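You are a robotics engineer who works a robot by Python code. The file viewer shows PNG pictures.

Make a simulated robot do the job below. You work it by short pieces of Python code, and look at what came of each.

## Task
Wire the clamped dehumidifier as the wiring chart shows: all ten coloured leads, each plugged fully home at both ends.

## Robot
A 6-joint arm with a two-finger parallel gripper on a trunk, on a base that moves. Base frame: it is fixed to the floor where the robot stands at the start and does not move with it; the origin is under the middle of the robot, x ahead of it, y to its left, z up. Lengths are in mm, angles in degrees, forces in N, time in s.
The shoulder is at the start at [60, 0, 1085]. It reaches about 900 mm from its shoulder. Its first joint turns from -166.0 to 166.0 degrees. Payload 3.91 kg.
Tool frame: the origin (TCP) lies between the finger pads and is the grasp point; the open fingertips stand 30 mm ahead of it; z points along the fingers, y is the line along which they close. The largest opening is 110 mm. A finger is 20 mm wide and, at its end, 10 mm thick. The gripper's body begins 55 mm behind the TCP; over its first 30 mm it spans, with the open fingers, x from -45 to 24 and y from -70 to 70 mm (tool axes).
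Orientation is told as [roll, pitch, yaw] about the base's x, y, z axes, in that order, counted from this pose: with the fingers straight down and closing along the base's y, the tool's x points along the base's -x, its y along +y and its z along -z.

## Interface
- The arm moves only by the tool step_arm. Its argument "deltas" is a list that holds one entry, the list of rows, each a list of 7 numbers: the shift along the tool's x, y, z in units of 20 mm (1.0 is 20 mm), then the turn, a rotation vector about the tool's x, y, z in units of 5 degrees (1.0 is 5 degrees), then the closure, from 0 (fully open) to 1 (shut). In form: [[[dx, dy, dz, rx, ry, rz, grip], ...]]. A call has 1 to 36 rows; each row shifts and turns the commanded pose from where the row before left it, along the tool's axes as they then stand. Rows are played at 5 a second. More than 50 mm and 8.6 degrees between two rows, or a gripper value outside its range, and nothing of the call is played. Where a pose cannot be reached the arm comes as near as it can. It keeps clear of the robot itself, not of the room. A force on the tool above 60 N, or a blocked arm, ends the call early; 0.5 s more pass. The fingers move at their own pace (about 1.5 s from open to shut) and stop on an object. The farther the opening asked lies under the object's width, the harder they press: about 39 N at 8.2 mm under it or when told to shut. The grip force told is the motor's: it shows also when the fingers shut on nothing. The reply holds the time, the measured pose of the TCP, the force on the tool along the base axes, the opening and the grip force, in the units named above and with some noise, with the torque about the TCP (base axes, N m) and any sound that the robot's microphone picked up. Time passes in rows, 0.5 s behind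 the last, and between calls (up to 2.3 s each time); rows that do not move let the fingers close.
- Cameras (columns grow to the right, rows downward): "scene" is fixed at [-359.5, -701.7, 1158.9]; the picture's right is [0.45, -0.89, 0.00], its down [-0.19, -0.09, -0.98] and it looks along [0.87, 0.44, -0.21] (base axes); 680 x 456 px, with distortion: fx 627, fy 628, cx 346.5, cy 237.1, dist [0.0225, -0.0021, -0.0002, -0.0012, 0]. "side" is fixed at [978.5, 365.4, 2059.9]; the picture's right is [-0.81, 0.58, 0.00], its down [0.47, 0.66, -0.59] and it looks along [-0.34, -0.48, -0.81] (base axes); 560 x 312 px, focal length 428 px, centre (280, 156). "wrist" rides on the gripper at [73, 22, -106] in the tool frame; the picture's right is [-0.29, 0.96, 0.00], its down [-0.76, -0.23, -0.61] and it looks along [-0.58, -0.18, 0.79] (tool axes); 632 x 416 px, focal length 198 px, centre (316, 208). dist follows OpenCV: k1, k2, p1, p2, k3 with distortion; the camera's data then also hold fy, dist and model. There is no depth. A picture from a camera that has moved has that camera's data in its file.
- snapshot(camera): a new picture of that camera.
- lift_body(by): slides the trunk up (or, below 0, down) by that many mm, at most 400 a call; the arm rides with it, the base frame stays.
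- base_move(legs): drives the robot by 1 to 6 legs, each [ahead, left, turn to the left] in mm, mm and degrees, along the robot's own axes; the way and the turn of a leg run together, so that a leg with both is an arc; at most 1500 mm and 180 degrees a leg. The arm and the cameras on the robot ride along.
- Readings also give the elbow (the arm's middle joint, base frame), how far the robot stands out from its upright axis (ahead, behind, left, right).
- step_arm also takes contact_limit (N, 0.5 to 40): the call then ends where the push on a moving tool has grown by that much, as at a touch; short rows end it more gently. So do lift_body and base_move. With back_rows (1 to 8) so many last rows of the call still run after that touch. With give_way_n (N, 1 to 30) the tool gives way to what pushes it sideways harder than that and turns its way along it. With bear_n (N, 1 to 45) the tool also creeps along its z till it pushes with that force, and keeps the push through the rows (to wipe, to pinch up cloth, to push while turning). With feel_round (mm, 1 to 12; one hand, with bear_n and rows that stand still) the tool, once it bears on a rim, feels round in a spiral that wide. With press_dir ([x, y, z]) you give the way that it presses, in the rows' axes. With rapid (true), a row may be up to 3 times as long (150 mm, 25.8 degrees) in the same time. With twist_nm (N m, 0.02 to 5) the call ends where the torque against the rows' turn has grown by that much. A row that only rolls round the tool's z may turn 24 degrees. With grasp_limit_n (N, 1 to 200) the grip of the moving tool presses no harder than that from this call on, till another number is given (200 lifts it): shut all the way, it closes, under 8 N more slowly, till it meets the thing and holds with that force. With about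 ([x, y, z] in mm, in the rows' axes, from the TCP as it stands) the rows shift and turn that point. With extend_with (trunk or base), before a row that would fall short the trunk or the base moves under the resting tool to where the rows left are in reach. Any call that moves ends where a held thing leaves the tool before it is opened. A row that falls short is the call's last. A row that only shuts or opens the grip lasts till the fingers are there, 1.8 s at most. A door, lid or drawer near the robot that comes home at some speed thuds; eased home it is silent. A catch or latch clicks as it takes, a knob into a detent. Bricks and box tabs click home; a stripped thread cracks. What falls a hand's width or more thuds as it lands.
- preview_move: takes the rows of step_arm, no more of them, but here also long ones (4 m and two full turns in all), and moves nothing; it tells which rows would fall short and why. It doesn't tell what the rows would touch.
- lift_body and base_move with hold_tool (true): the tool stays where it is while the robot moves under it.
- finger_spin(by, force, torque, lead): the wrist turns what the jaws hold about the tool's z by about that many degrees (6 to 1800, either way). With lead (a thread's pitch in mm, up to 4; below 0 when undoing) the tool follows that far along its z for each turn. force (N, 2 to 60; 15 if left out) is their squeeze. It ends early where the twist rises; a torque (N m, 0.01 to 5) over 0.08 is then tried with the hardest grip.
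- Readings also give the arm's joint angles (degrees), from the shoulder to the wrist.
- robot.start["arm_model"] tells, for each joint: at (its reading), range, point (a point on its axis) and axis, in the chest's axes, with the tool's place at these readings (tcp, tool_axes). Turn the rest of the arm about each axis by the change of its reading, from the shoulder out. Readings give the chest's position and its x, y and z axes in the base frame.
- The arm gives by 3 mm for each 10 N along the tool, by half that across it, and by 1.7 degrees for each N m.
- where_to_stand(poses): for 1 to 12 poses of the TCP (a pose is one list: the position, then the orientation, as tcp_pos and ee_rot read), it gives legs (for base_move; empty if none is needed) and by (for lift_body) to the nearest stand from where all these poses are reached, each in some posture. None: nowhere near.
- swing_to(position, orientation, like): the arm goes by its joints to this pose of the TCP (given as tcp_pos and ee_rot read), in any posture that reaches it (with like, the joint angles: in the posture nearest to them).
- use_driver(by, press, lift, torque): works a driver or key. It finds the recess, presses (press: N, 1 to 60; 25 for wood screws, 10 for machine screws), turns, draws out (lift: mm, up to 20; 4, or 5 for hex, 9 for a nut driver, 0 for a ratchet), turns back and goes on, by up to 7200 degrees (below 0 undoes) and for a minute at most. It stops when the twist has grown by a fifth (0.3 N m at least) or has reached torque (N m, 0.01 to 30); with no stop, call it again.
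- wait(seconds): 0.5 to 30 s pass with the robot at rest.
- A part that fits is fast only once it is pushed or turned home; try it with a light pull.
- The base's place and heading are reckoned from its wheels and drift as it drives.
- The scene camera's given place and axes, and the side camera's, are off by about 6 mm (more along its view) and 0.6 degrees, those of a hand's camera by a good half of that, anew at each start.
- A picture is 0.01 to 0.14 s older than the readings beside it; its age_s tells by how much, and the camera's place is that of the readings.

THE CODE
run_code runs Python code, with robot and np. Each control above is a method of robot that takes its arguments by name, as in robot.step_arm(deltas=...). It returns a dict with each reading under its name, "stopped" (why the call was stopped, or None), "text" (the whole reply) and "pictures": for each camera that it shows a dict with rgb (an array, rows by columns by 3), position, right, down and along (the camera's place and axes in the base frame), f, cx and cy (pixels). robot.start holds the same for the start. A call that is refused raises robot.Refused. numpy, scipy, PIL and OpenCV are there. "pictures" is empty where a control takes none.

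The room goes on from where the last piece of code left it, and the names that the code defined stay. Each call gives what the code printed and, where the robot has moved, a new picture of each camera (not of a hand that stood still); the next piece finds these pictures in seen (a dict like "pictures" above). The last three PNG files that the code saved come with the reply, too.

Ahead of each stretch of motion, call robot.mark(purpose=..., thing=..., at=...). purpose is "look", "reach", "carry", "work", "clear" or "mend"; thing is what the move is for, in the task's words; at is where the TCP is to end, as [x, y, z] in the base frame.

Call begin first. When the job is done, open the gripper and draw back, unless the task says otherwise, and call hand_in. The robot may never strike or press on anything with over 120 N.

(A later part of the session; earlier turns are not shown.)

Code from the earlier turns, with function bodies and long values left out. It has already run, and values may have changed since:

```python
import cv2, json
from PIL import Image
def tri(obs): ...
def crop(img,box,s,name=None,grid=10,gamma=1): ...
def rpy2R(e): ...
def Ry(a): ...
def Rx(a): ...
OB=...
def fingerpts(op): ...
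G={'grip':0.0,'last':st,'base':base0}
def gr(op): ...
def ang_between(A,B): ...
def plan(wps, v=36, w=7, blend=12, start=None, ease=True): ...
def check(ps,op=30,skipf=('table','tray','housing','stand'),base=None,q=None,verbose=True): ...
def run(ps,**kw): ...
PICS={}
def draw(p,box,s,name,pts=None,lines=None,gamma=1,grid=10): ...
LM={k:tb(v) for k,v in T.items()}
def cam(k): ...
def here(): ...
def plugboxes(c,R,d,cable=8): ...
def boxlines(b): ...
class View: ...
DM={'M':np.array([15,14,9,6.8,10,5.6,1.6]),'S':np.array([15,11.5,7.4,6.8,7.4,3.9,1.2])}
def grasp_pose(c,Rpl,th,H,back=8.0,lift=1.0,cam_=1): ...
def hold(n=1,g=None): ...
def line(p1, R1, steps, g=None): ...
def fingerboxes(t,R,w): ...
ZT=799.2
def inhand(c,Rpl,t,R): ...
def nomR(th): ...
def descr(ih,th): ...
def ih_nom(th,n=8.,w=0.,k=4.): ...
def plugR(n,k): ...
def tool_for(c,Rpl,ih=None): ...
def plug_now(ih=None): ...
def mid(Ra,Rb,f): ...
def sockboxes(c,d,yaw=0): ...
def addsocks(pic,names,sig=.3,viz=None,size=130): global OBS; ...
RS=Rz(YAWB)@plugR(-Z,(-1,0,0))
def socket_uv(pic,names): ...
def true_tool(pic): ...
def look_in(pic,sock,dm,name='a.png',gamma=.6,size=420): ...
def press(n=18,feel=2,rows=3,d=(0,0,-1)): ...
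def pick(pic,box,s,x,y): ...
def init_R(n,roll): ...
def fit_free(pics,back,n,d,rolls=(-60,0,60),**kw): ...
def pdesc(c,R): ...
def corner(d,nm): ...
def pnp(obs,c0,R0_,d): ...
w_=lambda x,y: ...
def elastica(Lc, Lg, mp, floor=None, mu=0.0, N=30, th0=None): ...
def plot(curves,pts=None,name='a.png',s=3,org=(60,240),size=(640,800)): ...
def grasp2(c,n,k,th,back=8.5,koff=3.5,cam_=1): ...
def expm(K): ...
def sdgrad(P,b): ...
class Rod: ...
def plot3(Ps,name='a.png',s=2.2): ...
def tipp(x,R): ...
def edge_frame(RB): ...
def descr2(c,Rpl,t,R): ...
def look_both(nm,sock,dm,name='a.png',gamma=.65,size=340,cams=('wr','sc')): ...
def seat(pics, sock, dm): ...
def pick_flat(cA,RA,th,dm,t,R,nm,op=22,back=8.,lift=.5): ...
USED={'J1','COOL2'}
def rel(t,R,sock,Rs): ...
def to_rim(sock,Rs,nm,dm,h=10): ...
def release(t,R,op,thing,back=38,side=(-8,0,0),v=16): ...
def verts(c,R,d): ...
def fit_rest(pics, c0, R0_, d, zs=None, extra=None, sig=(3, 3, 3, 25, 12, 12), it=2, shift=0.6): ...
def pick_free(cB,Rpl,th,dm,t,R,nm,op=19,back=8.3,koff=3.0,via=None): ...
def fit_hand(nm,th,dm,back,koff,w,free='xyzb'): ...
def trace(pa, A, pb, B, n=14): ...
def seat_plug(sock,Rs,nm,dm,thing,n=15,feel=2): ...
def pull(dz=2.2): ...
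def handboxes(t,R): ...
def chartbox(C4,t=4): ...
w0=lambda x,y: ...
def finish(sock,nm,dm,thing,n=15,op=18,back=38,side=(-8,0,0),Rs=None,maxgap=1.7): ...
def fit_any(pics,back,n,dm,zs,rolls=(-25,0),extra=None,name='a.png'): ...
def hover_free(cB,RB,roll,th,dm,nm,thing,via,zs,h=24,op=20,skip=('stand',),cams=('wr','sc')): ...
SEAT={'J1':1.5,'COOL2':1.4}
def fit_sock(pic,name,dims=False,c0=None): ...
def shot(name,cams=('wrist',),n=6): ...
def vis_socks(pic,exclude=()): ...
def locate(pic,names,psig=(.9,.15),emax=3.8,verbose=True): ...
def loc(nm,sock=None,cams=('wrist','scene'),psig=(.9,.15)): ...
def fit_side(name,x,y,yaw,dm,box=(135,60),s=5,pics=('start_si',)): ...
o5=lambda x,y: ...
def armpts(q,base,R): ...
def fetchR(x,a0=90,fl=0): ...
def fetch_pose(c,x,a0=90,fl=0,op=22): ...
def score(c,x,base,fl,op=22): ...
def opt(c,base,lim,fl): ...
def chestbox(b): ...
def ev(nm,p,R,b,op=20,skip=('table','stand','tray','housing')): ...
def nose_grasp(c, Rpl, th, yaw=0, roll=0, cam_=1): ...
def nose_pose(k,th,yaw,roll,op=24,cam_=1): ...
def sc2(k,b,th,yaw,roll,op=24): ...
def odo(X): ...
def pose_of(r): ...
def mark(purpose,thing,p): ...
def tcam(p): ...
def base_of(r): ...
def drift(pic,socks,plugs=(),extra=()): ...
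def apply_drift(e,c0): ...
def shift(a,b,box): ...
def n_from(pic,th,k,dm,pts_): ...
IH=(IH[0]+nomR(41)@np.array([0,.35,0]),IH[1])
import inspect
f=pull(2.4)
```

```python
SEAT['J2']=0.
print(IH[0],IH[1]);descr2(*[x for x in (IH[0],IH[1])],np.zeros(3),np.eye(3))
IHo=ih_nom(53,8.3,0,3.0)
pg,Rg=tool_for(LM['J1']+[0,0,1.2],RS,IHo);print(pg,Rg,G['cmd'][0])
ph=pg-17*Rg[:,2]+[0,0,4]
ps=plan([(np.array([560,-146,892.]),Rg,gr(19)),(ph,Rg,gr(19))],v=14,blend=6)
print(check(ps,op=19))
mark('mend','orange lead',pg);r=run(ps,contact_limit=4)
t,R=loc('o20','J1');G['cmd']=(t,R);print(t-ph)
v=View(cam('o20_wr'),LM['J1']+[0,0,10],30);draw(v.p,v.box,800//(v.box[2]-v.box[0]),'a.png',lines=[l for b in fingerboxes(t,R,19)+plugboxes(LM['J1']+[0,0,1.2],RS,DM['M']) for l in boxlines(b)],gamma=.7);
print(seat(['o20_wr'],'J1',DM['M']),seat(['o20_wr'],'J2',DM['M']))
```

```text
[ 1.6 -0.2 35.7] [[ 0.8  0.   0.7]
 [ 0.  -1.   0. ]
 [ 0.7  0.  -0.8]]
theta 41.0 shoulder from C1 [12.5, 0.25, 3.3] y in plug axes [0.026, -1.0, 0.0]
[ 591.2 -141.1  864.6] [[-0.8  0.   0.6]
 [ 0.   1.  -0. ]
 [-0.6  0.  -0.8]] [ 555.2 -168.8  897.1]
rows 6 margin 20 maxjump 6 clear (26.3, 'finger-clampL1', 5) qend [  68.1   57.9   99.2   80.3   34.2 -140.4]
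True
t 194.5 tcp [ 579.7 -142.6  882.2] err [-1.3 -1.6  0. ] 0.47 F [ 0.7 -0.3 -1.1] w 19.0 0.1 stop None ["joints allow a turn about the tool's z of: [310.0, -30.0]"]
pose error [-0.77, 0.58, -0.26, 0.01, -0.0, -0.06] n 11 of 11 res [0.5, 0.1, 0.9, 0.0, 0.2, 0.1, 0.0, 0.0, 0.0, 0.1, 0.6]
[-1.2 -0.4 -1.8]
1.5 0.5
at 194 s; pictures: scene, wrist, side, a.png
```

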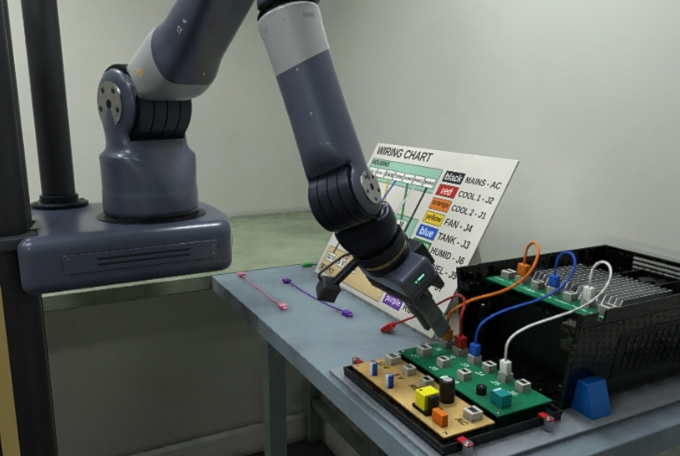

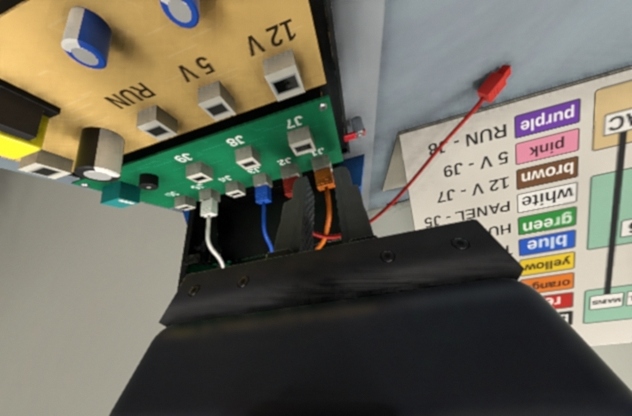

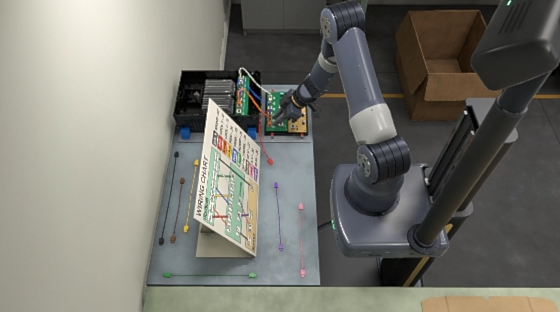

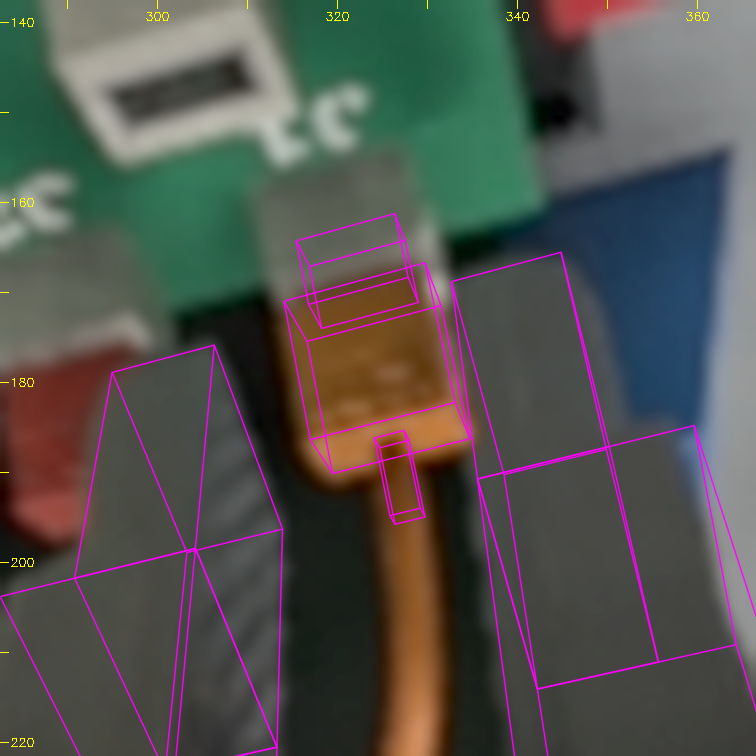

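```python
IH=ih_nom(53,10.6,0,3.0)
pg,Rg=tool_for(LM['J1']+[0,0,1.2],RS)
r=run(line(pg,Rg,[3,4.5,4,2.5,1.2],gr(19)),contact_limit=3)
r=run(hold(2,1.0))
t0,R0=loc('o21','J1');rel(t0,R0,'J1',RS);G['cmd']=(t0,R0)
s0=seat(['o21_wr'],'J1',DM['M']);print('before',s0)
mark('work','orange lead',t0-[0,0,1.2])
r=press(25,0,rows=9);print(r['text'][-400:])
t,R=loc('o22','J1');rel(t,R,'J1',RS);G['cmd']=(t,R)
look_both('o21','J1',DM['M'],'a.png');look_both('o22','J1',DM['M'],'b.png')
```

```text
t 195.8 tcp [ 592.7 -142.9  868.8] err [ 1.5 -1.8  1.9] 0.53 F [-0.3 -0.2  0. ] w 19.0 0.0 stop None ["joints allow a turn about the tool's z of: [310.0, -30.0]"]
t 196.5 tcp [ 593.3 -141.2  867.7] err [ 2.1 -0.1  0.8] 0.16 F [ 0.6  1.6 -0.5] w 13.3 38.8 stop None ['mean force: [0.41, 0.65, 0.28]', "joints allow a turn about the tool's z of: [310.0, -30.0]"]
pose error [-0.6, -0.32, -0.91, -0.02, -0.02, 0.02] n 10 of 10 res [0.6, 0.1, 0.9, 0.1, 0.1, 0.1, 0.0, 0.0, 0.0, 0.0]
J1 plug - socket [0.81, -0.42, 2.23] [-0.1  0.  -0. ]
before 1.0
t 198.5 tcp [ 593.4 -141.7  866.1] err [ 1.4 -0.3 -1.8] 38.3 F [-1.1  3.6 23.6] w 13.3 38.7 stop None ['mean force: [1.06, 3.64, 20.65]', "joints allow a turn about the tool's z of: [310.0, -30.0]"]
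joint angles: [67.5, 61.0, 0.0, 97.2, 83.9, 34.8, -143.8]
elbow: [316.4, -290.2, 1349.1]
joints allow a turn about the tool's z of: [310.0, -30.0]
trunk travel left (down, up): [-587.0, 3.0]
robot x, y, heading: [330.4, 40.7, -35.0]
stands out: [366.0, 296.0, 296.0, 428.0]
chest position: [332.2, 41.7, 1146.6]
chest axes: [[0.8196, -0.573, 0.0007], [0.573, 0.8196, -0.0004], [-0.0003, 0.0007, 1.0]]
pose error [-0.85, -0.05, -1.27, 0.01, -0.02, -0.03] n 8 of 10 res [0.3, 1.5, 0.7, 0.3, 0.1, 0.1, 0.0, 0.1]
J1 plug - socket [0.85, -0.4, 0.27] [-0.3 -1.3  0.2]
at 199 s; pictures: scene, wrist, side, a.png, b.png
```

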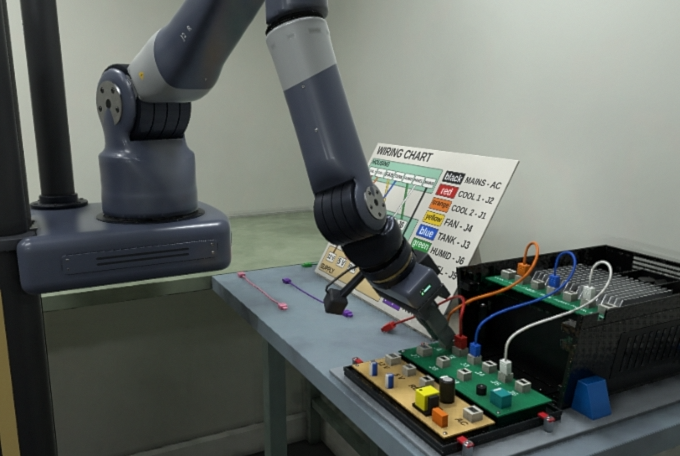

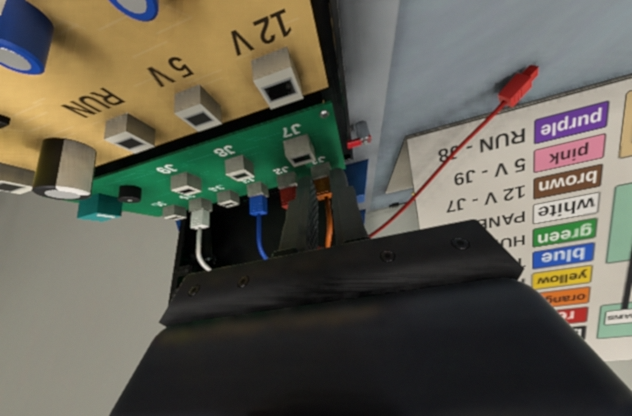

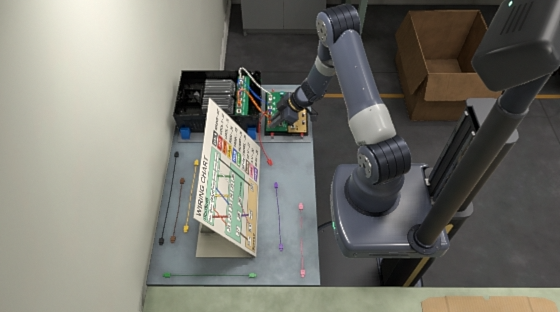

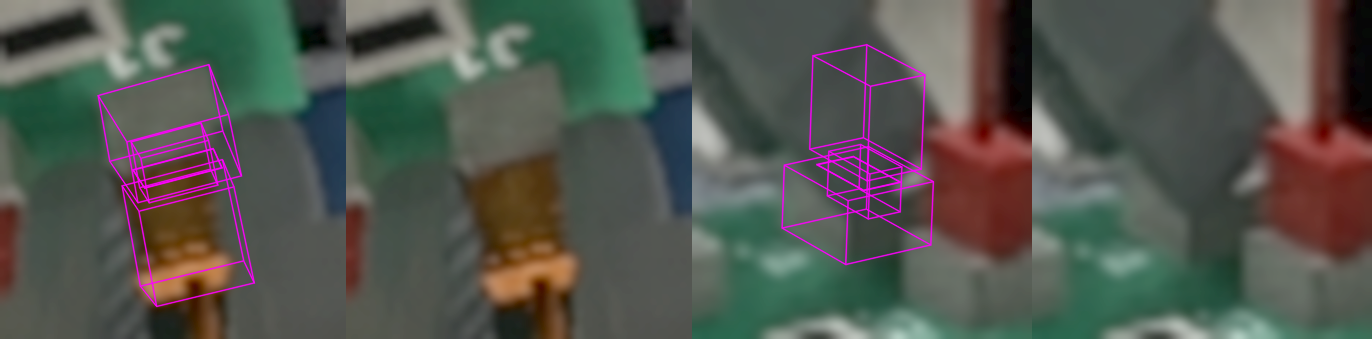

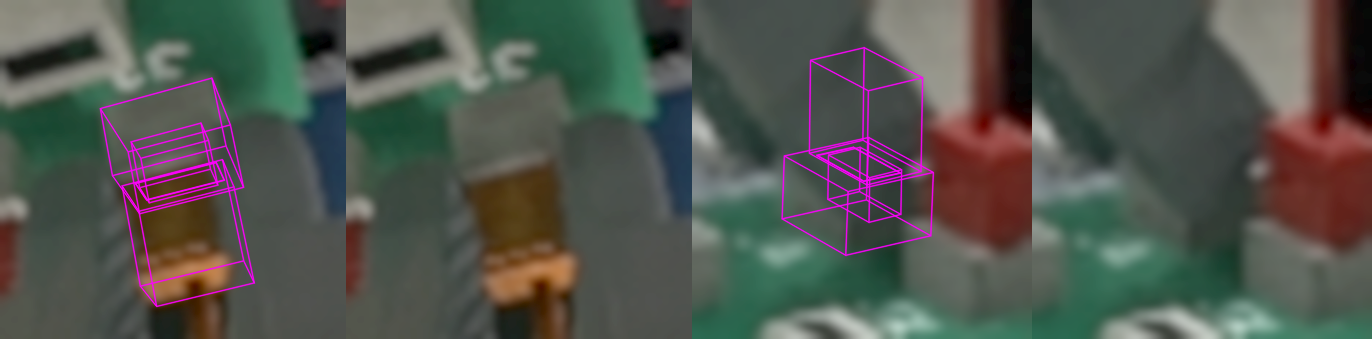

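```python
f=pull(2.4)
ims=[]
for k,b in(('r8_wr',(490,15,560,85)),('o22_wr',(485,50,555,120)),('o22_sc',(370,308,410,348))):
    ims.append(crop(PICS[k]['rgb'],b,10 if k[-2:]=='wr' else 17.5,None)[:690,:690]) if k[-2:]=='wr' else ims.append(cv2.resize(crop(PICS[k]['rgb'],b,17),(690,690)))
Image.fromarray(np.hstack(ims)).save('a.png')
print(tri([(cam('o22_wr'),516,90),(cam('o22_sc'),388,327.5),(cam('r8_wr'),524,51)]))
```

```text
t 199.8 tcp [ 593.5 -141.8  866.2] err [ 2.1 -0.3 -1.6] 36.76 F [-1.2  3.7 18.3] w 13.3 38.8 stop None ['mean force: [1.2, 3.13, 18.39]', "joints allow a turn about the tool's z of: [310.0, -30.0]"]
pull force [1.2, 3.13, 18.39]
(array([614.7,   7.2, 805.3]), [1.9, 1.3, 0.7])
at 200 s; pictures: scene, wrist, side
```

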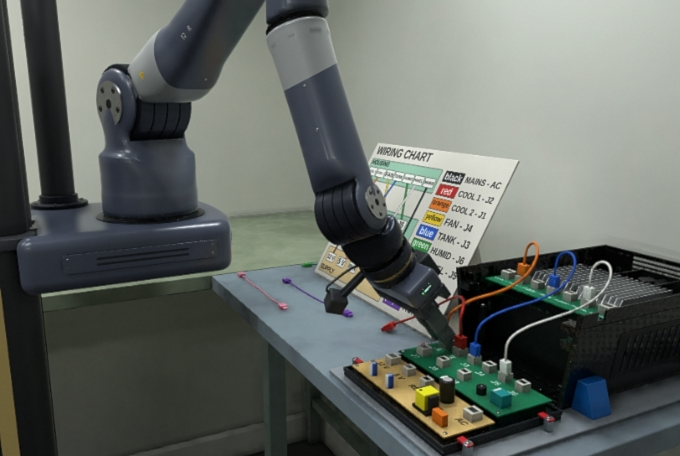

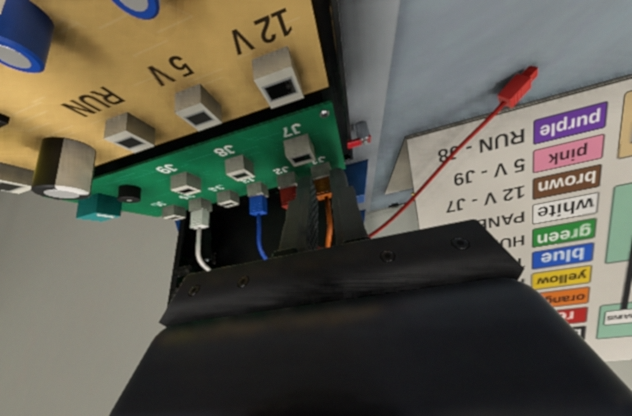

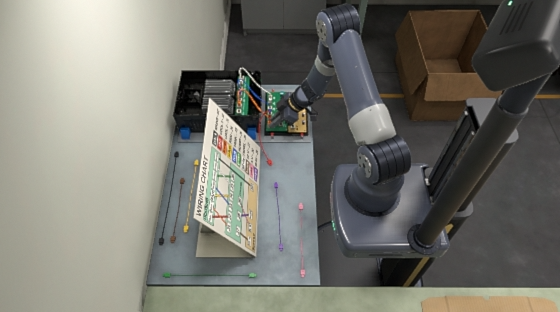

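```python
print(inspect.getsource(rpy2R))
R0=np.diag([-1.,1,-1])
import types,dis
def gl(co):
    s={i.argval for i in dis.get_instructions(co) if i.opname=='LOAD_GLOBAL'}
    for c in co.co_consts:
        if isinstance(c,types.CodeType): s|=gl(c)
    return s
prot=set()
for k,f_ in list(globals().items()):
    if isinstance(f_,types.FunctionType) and f_.__globals__ is globals(): prot|=gl(f_.__code__)
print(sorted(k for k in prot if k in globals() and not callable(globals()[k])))
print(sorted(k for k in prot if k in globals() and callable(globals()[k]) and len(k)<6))
print(ang_between(pose_of(G['last'])[1],G['cmd'][1]))
f=pull(5.0)
```

```text
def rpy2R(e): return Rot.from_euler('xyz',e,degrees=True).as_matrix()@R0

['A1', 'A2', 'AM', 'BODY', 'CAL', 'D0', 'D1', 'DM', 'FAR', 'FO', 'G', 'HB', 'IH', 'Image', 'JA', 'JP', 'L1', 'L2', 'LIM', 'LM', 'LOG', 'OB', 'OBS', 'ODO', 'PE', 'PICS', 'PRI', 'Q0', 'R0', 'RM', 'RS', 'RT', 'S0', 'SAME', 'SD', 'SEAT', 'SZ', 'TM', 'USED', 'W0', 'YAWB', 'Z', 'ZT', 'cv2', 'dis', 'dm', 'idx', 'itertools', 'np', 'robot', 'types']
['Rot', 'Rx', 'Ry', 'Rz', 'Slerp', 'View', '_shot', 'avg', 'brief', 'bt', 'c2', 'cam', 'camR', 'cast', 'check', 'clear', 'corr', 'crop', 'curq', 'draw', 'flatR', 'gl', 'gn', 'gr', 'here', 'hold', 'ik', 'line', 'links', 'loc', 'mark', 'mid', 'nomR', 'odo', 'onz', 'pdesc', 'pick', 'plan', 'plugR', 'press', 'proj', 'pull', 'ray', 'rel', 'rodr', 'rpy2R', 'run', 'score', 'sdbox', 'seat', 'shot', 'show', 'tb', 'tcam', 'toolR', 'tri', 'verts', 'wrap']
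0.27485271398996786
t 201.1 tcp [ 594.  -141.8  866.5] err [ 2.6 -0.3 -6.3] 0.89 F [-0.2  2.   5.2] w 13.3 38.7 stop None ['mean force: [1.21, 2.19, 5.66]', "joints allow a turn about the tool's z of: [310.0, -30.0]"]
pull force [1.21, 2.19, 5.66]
at 201 s; pictures: scene, wrist, side
```

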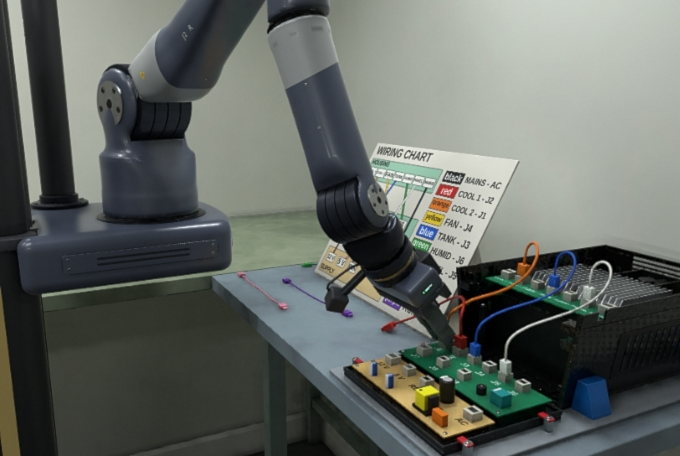

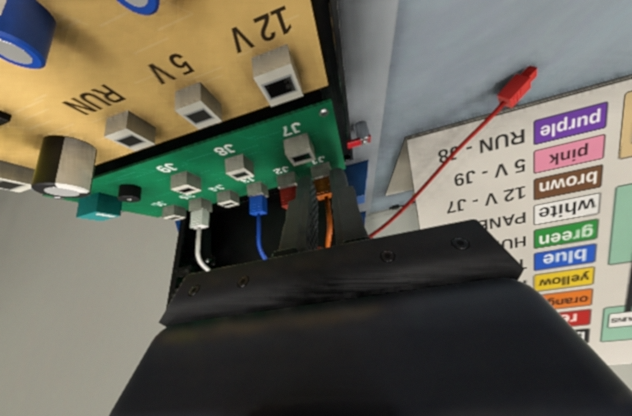

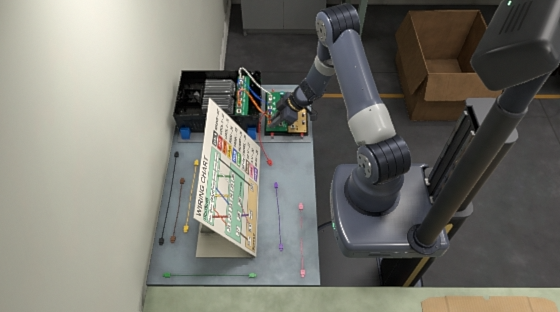

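```python
f=pull(3.2)
t,R=loc('o23','J1',('wrist','scene','side'));rel(t,R,'J1',RS);G['cmd']=(t+[0,0,1.0],R)
ims=[crop(PICS['r8_wr']['rgb'],(495,20,555,80),8),crop(PICS['o23_wr']['rgb'],(488,58,548,118),8),crop(PICS['o23_sc']['rgb'],(373,312,403,342),16)]
Image.fromarray(np.hstack(ims)).save('a.png')
```

```text
t 202.4 tcp [ 593.1 -141.6  866.9] err [ 1.7 -0.1 -9.1] 1.25 F [-0.1  2.4  0.7] w 13.3 39.4 stop None ['mean force: [0.38, 2.08, 0.09]', "joints allow a turn about the tool's z of: [310.0, -30.0]"]
pull force [0.38, 2.08, 0.09]
pose error [-1.01, -0.67, -0.36, 0.0, 0.0, -0.05] n 10 of 10 res [0.6, 0.1, 1.1, 0.1, 0.0, 0.1, 0.1, 0.0, 0.0, 0.0]
J1 plug - socket [0.96, -0.52, 0.32] [-0.1  0.   0.2]
at 202 s; pictures: scene, wrist, side, a.png
```

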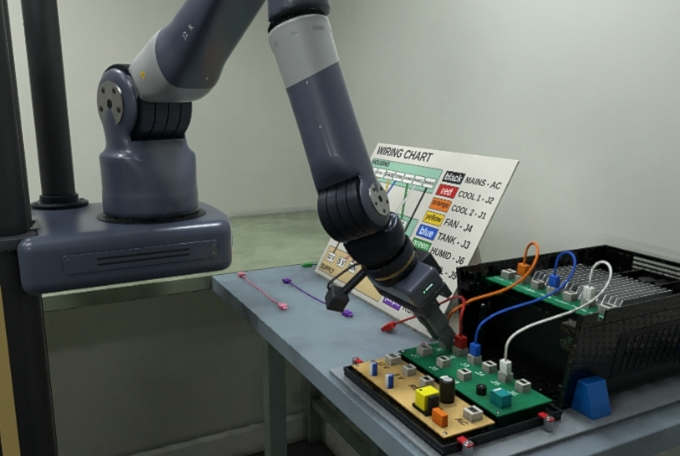

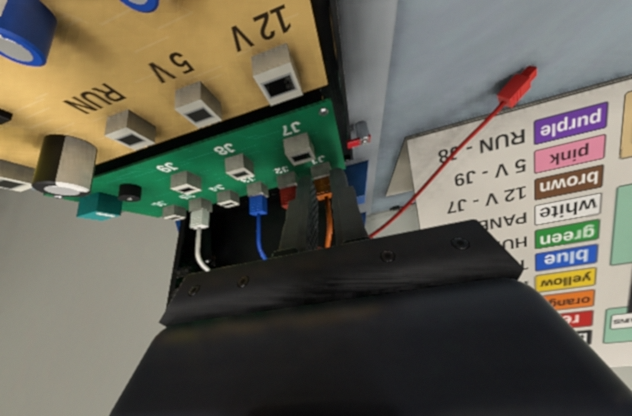

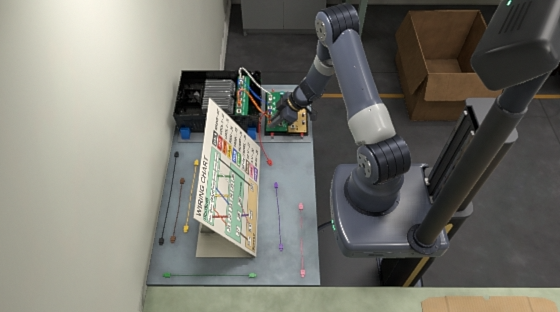

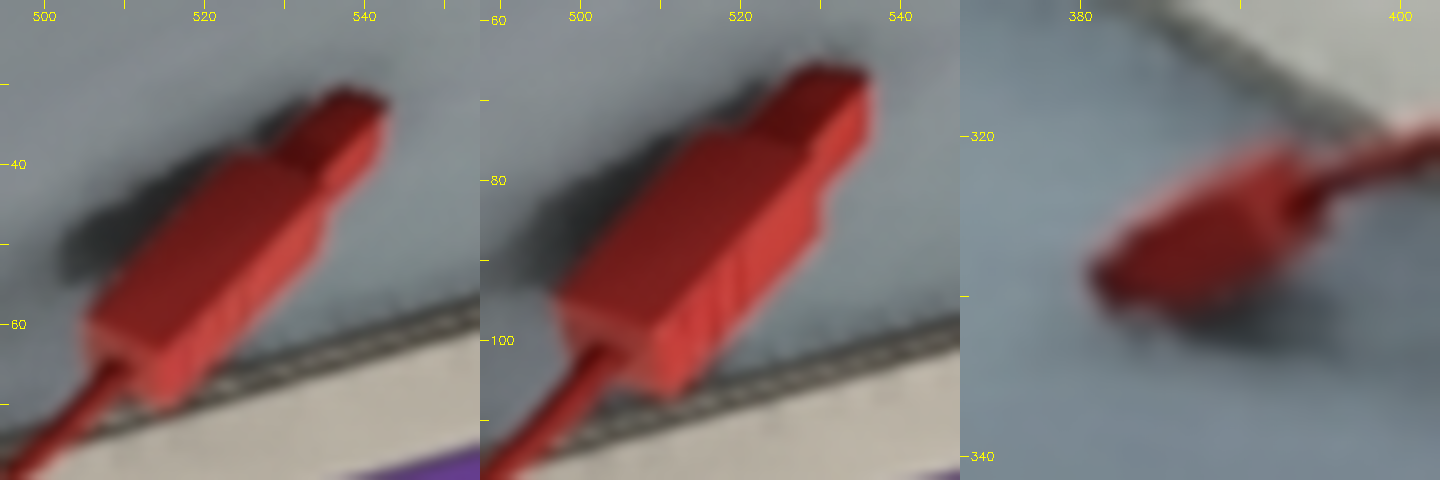

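```python
b_,e1=tri([(cam('r8_wr'),509.5,64.8),(cam('o23_wr'),503.5,101.5),(cam('o23_sc'),393.5,324.5)])
n_,e2=tri([(cam('r8_wr'),538,35),(cam('o23_wr'),531,70),(cam('o23_sc'),382,329)])
print(b_,e1,n_,e2,np.linalg.norm(n_-b_))
cB,RB=fit_any(['o23_wr','r8_wr','o23_sc'],b_,n_-b_,DM['M'],ZT,rolls=(-70,-45,-20,10,45,70))
```

```text
[619.9   0.2 810.2] [0.6, 0.4, 0.1] [606.3  12.2 801. ] [0.8, 0.5, 0.3] 20.323881659716744
3.97 shoulder [611.6, 8.64, 802.24] heading 125.7 dip 30.7 roll -75.3 k [-0.86, -0.46, 0.22]
3.49 shoulder [611.65, 8.91, 801.8] heading 124.1 dip 28.2 roll -20.7 k [-0.54, 0.17, 0.82]
2.54 shoulder [609.29, 7.23, 805.28] heading 120.5 dip 31.1 roll -2.8 k [-0.3, 0.42, 0.86]
2.41 shoulder [611.59, 9.48, 803.66] heading 121.3 dip 31.1 roll -2.5 k [-0.3, 0.42, 0.86]
3.4 shoulder [614.52, 11.68, 800.59] heading 126.2 dip 27.2 roll 62.9 k [0.6, 0.69, 0.41]
3.09 shoulder [615.78, 12.69, 799.53] heading 122.5 dip 30.6 roll 76.9 k [0.76, 0.62, 0.19]
at 202 s; pictures: a.png
```

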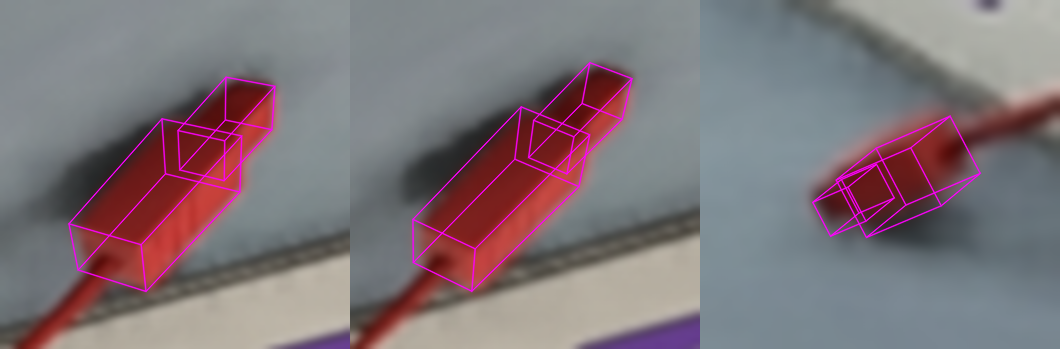

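```python
cB=np.array([610.6,8.6,804.4]);RB=init_R((np.cos(np.radians(121))*np.cos(np.radians(31)),np.sin(np.radians(121))*np.cos(np.radians(31)),-np.sin(np.radians(31))),-2.5)
for th,back in((35,13),(41,12),(46,11),(52,10.5)):
    for roll in(0,-8,8):
        Rq=RB@Rx(roll);pg,Rg=grasp2(cB,Rq[:,0],Rq[:,2],th,back,3.0)
        ev(f'th {th} roll {roll} zmin {(fingerpts(20)@Rg.T+pg)[:,2].min()-ZT:.1f}',pg,Rg,G['base'],20,skip=('table',))
    ih=ih_nom(th,back,0,3);ev('   COOL1',*tool_for(LM['COOL1'],RS,ih),G['base'],19,skip=('table','housing'))
print({k:OB[k] for k in('hwallL','housing','chart')})
```

```text
th 35 roll 0 zmin 8.6 [ 38.3  57.7 100.6   8.   24.9  12.6] 51 15.2 finger-chart chest 135
th 35 roll -8 zmin 6.2 [ 42.2  57.8 101.9  24.1  23.9 -10.7] 50 16.9 finger-chart chest 113
th 35 roll 8 zmin 7.7 [34.7 58.3 98.4 -4.9 29.  32.3] 54 13.7 body-chart chest 145
   COOL1 [ 59.4  57.4  94.3 -81.4 -44.9  35. ] 58 2.8 finger-hwallL chest 200
th 41 roll 0 zmin 8.1 [39.4 59.2 96.1  9.4 33.8 10.5] 56 15.4 finger-chart chest 143
th 41 roll -8 zmin 5.7 [42.9 59.2 97.3 19.8 32.8 -7. ] 55 17.0 finger-chart chest 122
th 41 roll 8 zmin 7.2 [36.2 59.8 94.1  0.3 37.  26.4] 58 9.1 body-chart chest 152
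   COOL1 [ 57.8  55.1  93.4 -89.1 -39.1  43.8] 59 2.8 finger-hwallL chest 200
th 46 roll 0 zmin 7.5 [40.3 60.9 92.2 10.1 41.   9.4] 57 15.1 body-chart chest 151
th 46 roll -8 zmin 5.2 [43.3 60.9 93.2 17.7 40.1 -5.3] 57 17.2 finger-chart chest 131
th 46 roll 8 zmin 6.7 [37.4 61.5 90.4  3.1 43.6 23.2] 57 5.2 body-chart chest 159
   COOL1 [  56.3   53.6   92.3   82.4   35.2 -126.9] 45 2.9 finger-hwallL chest 202
th 52 roll 0 zmin 7.3 [41.2 63.3 87.2 10.5 49.6  8.5] 55 9.3 body-chart chest 162
th 52 roll -8 zmin 5.0 [43.7 63.3 88.1 16.  48.8 -3.9] 55 17.3 finger-chart chest 144
th 52 roll 8 zmin 6.4 [38.7 63.8 85.6  5.4 51.7 20.5] 54 0.1 body-chart chest 167
   COOL1 [  54.4   52.2   90.5   69.3   31.9 -112.8] 59 2.9 finger-hwallL chest 204
{'hwallL': (array([ 799. , -112. ,  863.5]), array([156. ,   4. ,  64.5]), array([[1., 0., 0.],
       [0., 1., 0.],
       [0., 0., 1.]])), 'housing': (array([ 826. , -224. ,  860.5]), array([129. , 114. ,  61.5]), array([[1., 0., 0.],
       [0., 1., 0.],
       [0., 0., 1.]])), 'chart': (array([726.6, 146.4, 932.8]), array([151.4, 210.6,   2. ]), array([[ 0.5,  0. , -0.9],
       [-0. ,  1. ,  0. ],
       [ 0.9, -0. ,  0.5]]))}
at 202 s; pictures: none, as the robot has not moved
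```

```python
G['cmd']=(t,R)
f=pull(1.6)
if f[2]<-1.2:
    t,R=G['cmd'];release(t-[0,0,1.3],R,19,'orange lead',back=30,side=(-9,0,0))
    G['cmd']=loc('o24',None,('wrist','scene'))
    for s_,d_ in(('J1','M'),('J2','M')): print(s_,seat(['o24_wr'],s_,DM[d_]),seat(['o24_sc'],s_,DM[d_]))
    SEAT['J1']=0.
    cB2,RB2=hover_free(cB,RB,-3,50,DM['M'],'r9','red lead',[((566,-100,910),.25),((598,-20,895),.85)],ZT,op=21)
```

```text
t 203.7 tcp [ 593.3 -141.6  867.2] err [ 1.2  0.1 -0.4] 0.3 F [-2.1  1.7 -2.2] w 13.3 38.5 stop None ['mean force: [-0.35, 2.55, -2.04]', "joints allow a turn about the tool's z of: [310.0, -30.0]"]
pull force [-0.35, 2.55, -2.04]
t 205.8 tcp [ 566.8 -142.7  891. ] err [ 1.7 -1.2  0.7] 0.31 F [ 0.5 -0.2  0.7] w 19.5 0.0 stop None ["joints allow a turn about the tool's z of: [310.0, -30.0]"]
pose error [-1.08, -0.54, -0.37, 0.05, 0.01, -0.09] n 11 of 12 res [1.0, 0.5, 0.3, 0.6, 0.1, 0.1, 0.1, 0.1, 0.0, 0.1, 0.0]
J1 -0.25 -0.5
J2 5.0 0.25
rows 13 margin 34 maxjump 19 clear (26.8, 'body-chart', 12) qend [42.  58.9 90.2 12.1 48.8  4.6]
t 208.8 tcp [615.8  -1.6 866. ] err [1.1 2.5 2.7] 0.56 F [ 0.1 -0.5  0.2] w 21.5 0.1 stop None ["joints allow a turn about the tool's z of: [160.0, -170.0]"]
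shoulder [611.29, 9.71, 805.57] heading 124.8 dip 35.2 roll -1.3 k [-0.35, 0.46, 0.82]
1.54
at 209 s; pictures: scene, wrist, side, a.png
```

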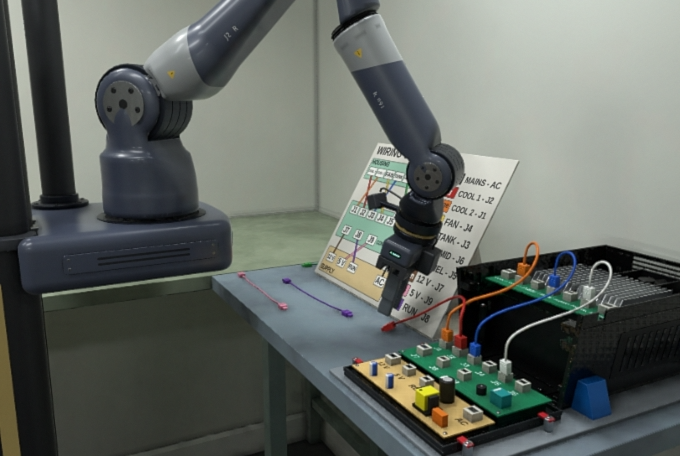

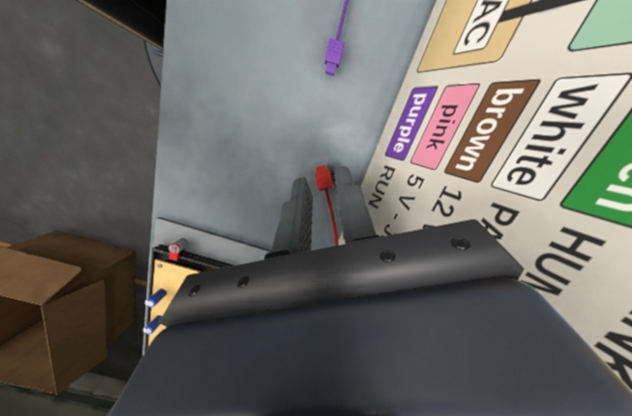

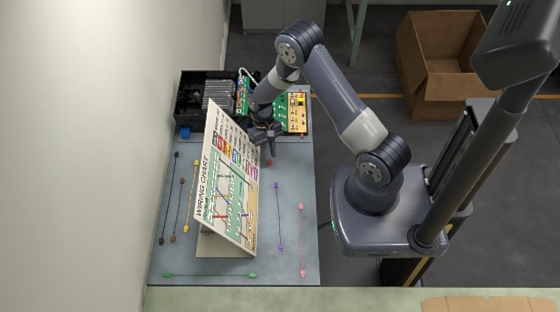

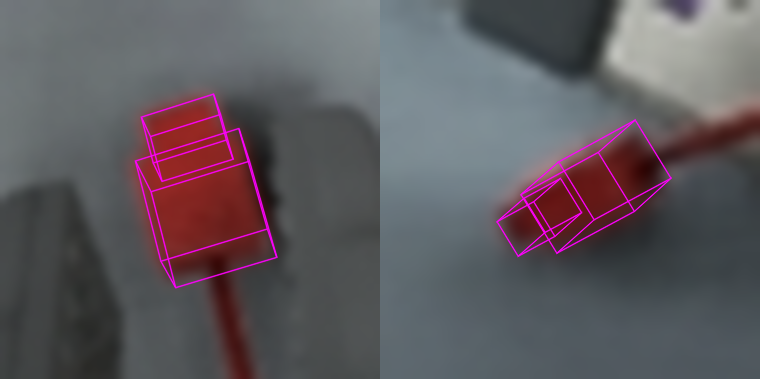

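```python
Rq=mid(RB,RB2,.6)@Rx(-1.5);cq=cB2*.7+cB*.3
t,R=G['cmd']
IH=pick_free(cq,Rq,50,DM['M'],t,R,'r10',op=20,back=10.8,koff=2.5)
```

```text
rows 7 margin 57 maxjump 1 clear (8.6, 'finger-table', 6) qend [40.3 61.2 91.1 10.  43.3  6.7]
t 210.6 tcp [615.1  -1.5 841.3] err [ 0.1 -2.3  0.6] 0.26 F [ 0.   0.1 -0.7] w 21.5 0.1 stop None ["joints allow a turn about the tool's z of: [160.0, -180.0]"]
t 211.6 tcp [615.7  -1.8 842. ] err [ 0.7 -2.6  1.3] 0.47 F [-0.5 -0.3  0.3] w 13.1 39.7 stop None ['mean force: [-0.07, 0.12, 0.16]', "joints allow a turn about the tool's z of: [160.0, -180.0]"]
fit [611.4   9.9 803.6] 1.17
theta 46.6 shoulder from C1 [13.34, -0.04, 0.31] y in plug axes [0.0, -1.0, 0.0]
at 212 s; pictures: scene, wrist, side, a.png
```

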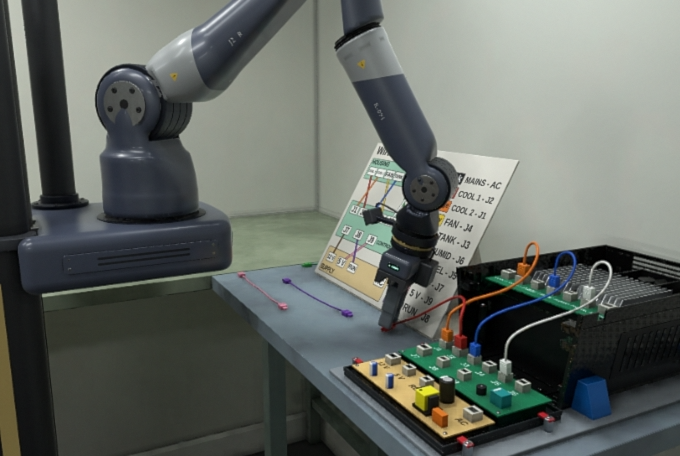

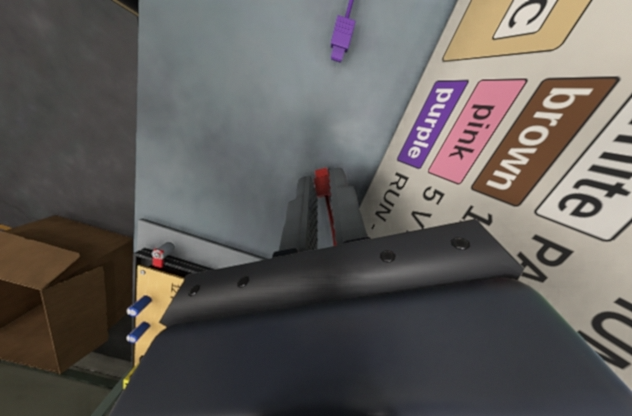

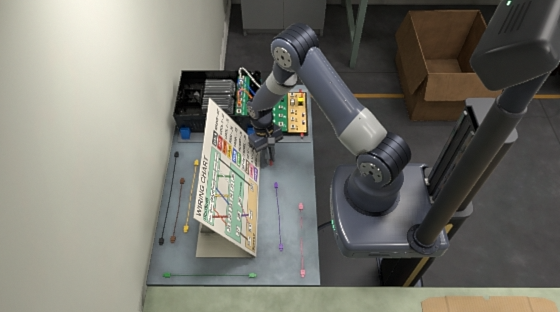

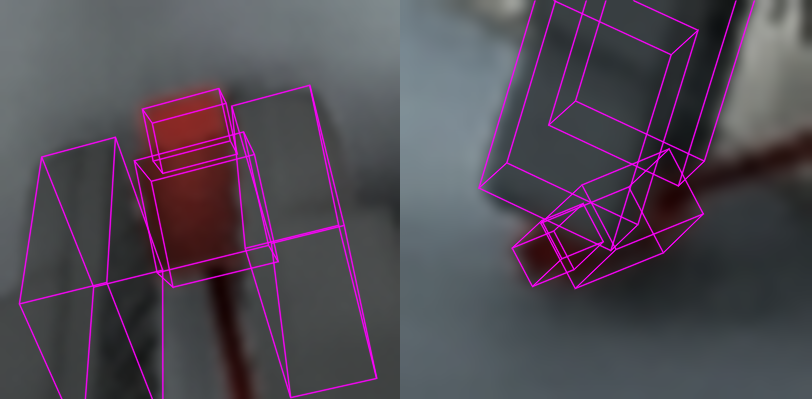

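```python
IH=ih_nom(48,12.7,0,1.0)
t,R=true_tool('r10_wr');G['cmd']=(t,R);c,Rp=t+R@IH[0],R@IH[1]
W=[(c+[-6,-6,28],Rp),((606,-22,880),mid(Rp,RS,.3)),((635,-80,935),mid(Rp,RS,.7)),((688,-128,956),mid(Rp,RS,.95)),(LM['COOL1']+[-2,0,27],RS)]
ps=plan([tool_for(a,b)+(1.0,) for a,b in W],v=24,w=6,blend=16)
if check(ps,op=13,skipf=('table',)):
    mark('carry','red lead',tool_for(LM['COOL1'],RS)[0]);r=run(ps+[ps[-1]],contact_limit=None) if False else run(ps+[ps[-1]])
    t,R=loc('r11','COOL1',('wrist','scene','side'));rel(t,R,'COOL1',RS);G['cmd']=(t,R);look_both('r11','COOL1',DM['M'])
```

```text
rows 17 margin 46 maxjump 13 clear (17.1, 'finger-hwallL', 11) qend [  56.1   49.    92.7   73.7   34.9 -117.2]
t 215.4 tcp [ 691.1 -137.6  974.7] err [-1.4  0.7  0.6] 0.28 F [-0.3 -0.1 -0.3] w 13.4 39.2 stop None ["joints allow a turn about the tool's z of: [290.0, -50.0]"]
pose error [-0.65, -0.25, -1.11, -0.02, 0.02, -0.01] n 3 of 6 res [0.7, 1.4, 0.5]
COOL1 plug - socket [-3.7, -0.74, 26.85] [-0.2 -0.1 -0.2]
at 215 s; pictures: scene, wrist, side, a.png
```

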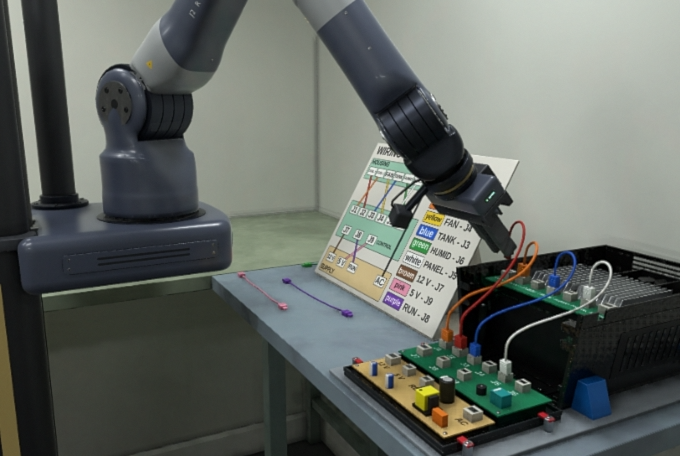

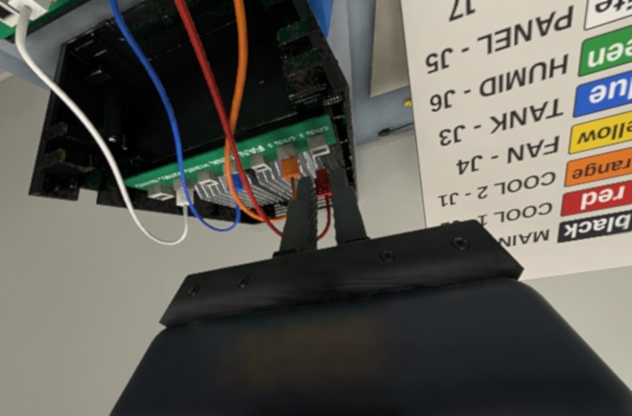

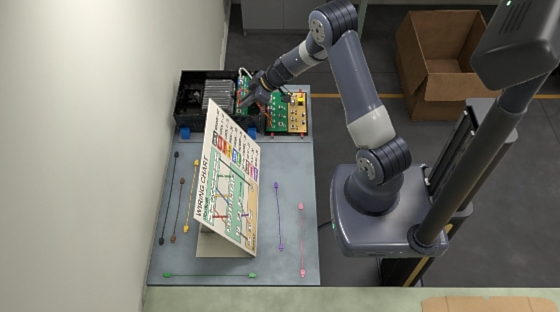

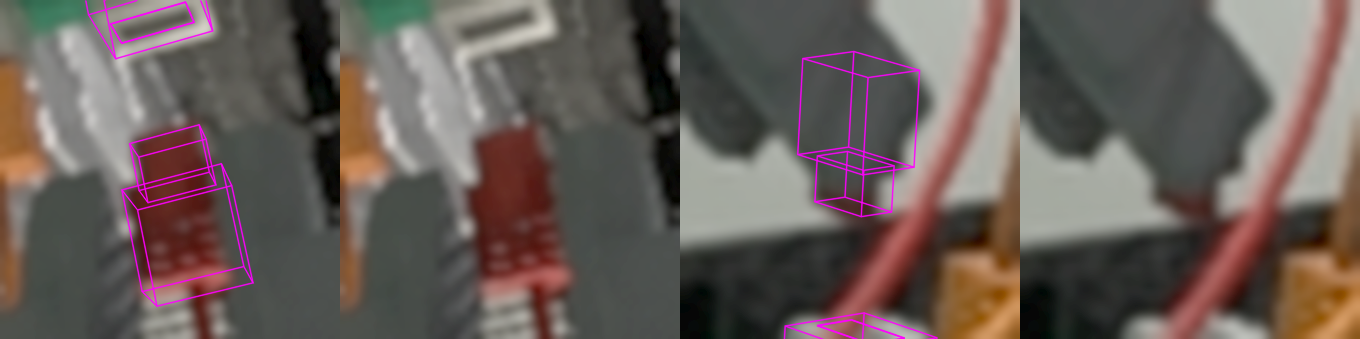

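```python
r=to_rim('COOL1',RS,'r12',DM['M'],h=10)
```

```text
t 216.6 tcp [ 696.6 -138.7  957.7] err [ 2.1 -0.4  0.6] 0.33 F [0.7 0.2 0.2] w 13.2 39.0 stop None ["joints allow a turn about the tool's z of: [290.0, -50.0]"]
pose error [-1.36, -0.28, -1.42, 0.07, 0.02, -0.09] n 5 of 6 res [0.8, 0.7, 1.0, 0.6, 0.5]
COOL1 plug - socket [0.49, -0.61, 10.99] [ 0.1 -0.1  0.1]
at 217 s; pictures: scene, wrist, side, a.png
```

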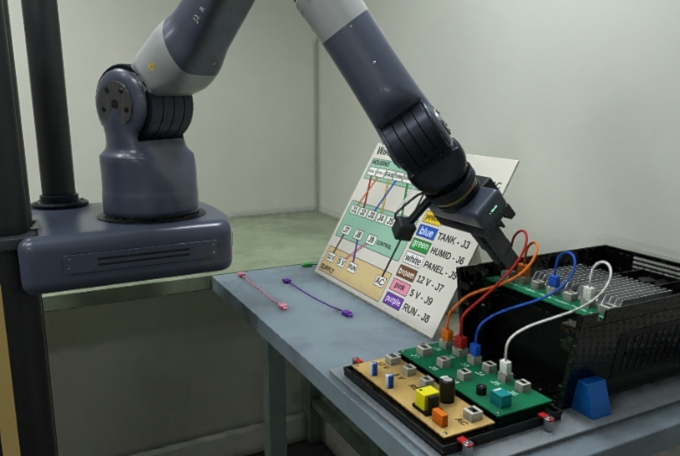

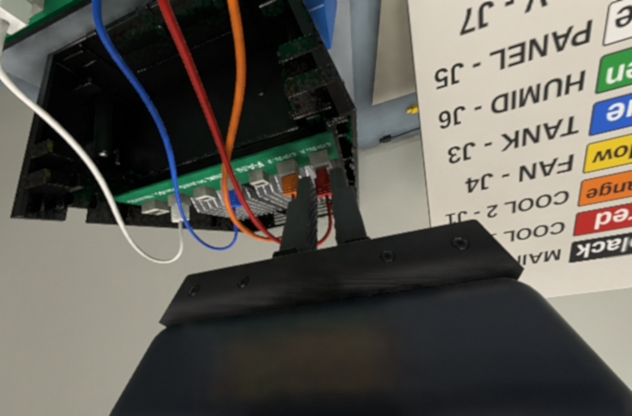

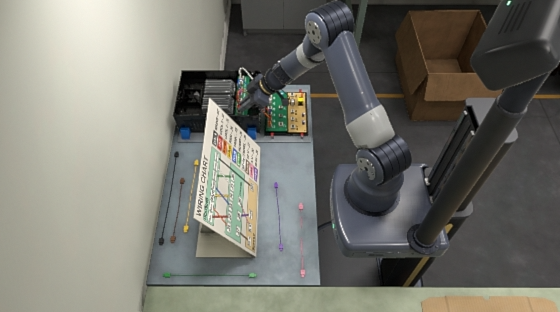

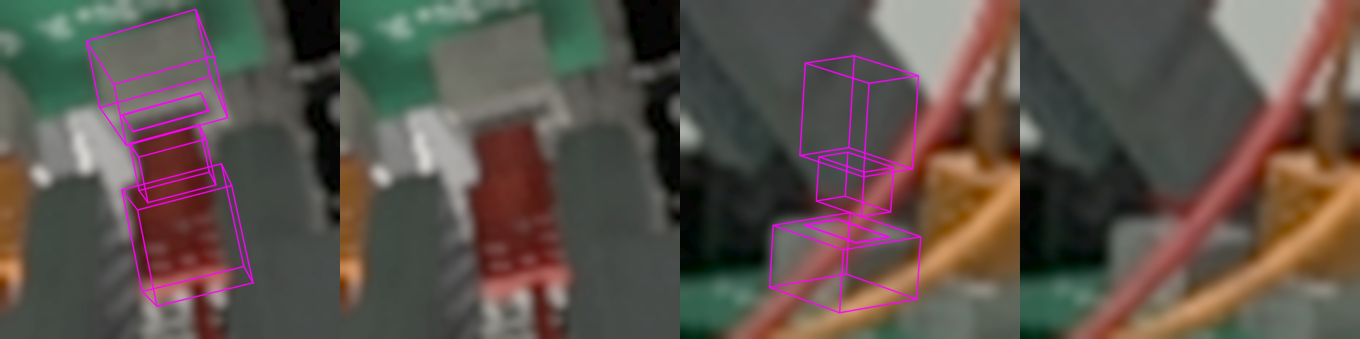

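```python
ok=finish('COOL1','r13',DM['M'],'red lead',n=22,op=18.5,back=42,side=(-6,-3,4),maxgap=2.0)
print(ok)
```

```text
t 218.2 tcp [ 693.2 -137.6  954.2] err [-1.2  0.7  1.1] 0.37 F [0.2 0.5 2.2] w 13.2 38.3 stop stopped in row 5: the force on the tool changed by as much as was asked; the commanded pose now lies on the row's line, as far along as the tool got ["joints allow a turn about the tool's z of: [290.0, -50.0]", "stopped in row 5: the force on the tool changed by as much as was asked; the commanded pose now lies on the row's line, as far along as the tool got"]
t 223.5 tcp [ 694.7 -138.   946.9] err [ 1.5 -0.3 -7.3] 3.02 F [-1.6  1.7  3.4] w 13.2 39.0 stop stopped in row 3: it sank and bears again, or is held from two sides; the commanded pose is now the measured one ['mean force: [-0.55, 0.81, 9.42]', "joints allow a turn about the tool's z of: [300.0, -40.0]", 'the tool went since the first touch: [0.6, -0.9, -8.3]', 'heard: snap', 'stopped in row 3: it sank and bears again, or is held from two sides; the commanded pose is now the measured one']
pose error [-2.36, -0.31, -0.18, -0.0, 0.01, -0.04] n 2 of 4 res [0.1, 0.1]
COOL1 plug - socket [0.02, 0.44, 0.81] [ 0.2 -3.2  0.4]
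t 224.8 tcp [ 694.8 -137.9  947.1] err [ 1.8  0.3 -1.6] 0.27 F [-2.7  0.7 -2.3] w 13.2 39.4 stop None ['mean force: [-1.64, 2.15, -2.53]', "joints allow a turn about the tool's z of: [300.0, -40.0]"]
pull force [-1.64, 2.15, -2.53]
t 226.9 tcp [ 659.9 -142.7  981.4] err [ 2.8 -1.4  0.8] 0.43 F [-0.2 -0.1 -0.6] w 18.3 0.1 stop None ["joints allow a turn about the tool's z of: [300.0, -40.0]"]
pose error [0.22, -1.03, -0.6, 0.11, -0.06, -0.14] n 7 of 9 res [0.0, 0.2, 0.1, 0.1, 0.1, 0.8, 0.6]
seat -0.25 -0.5
True
at 227 s; pictures: scene, wrist, side, b.png
```

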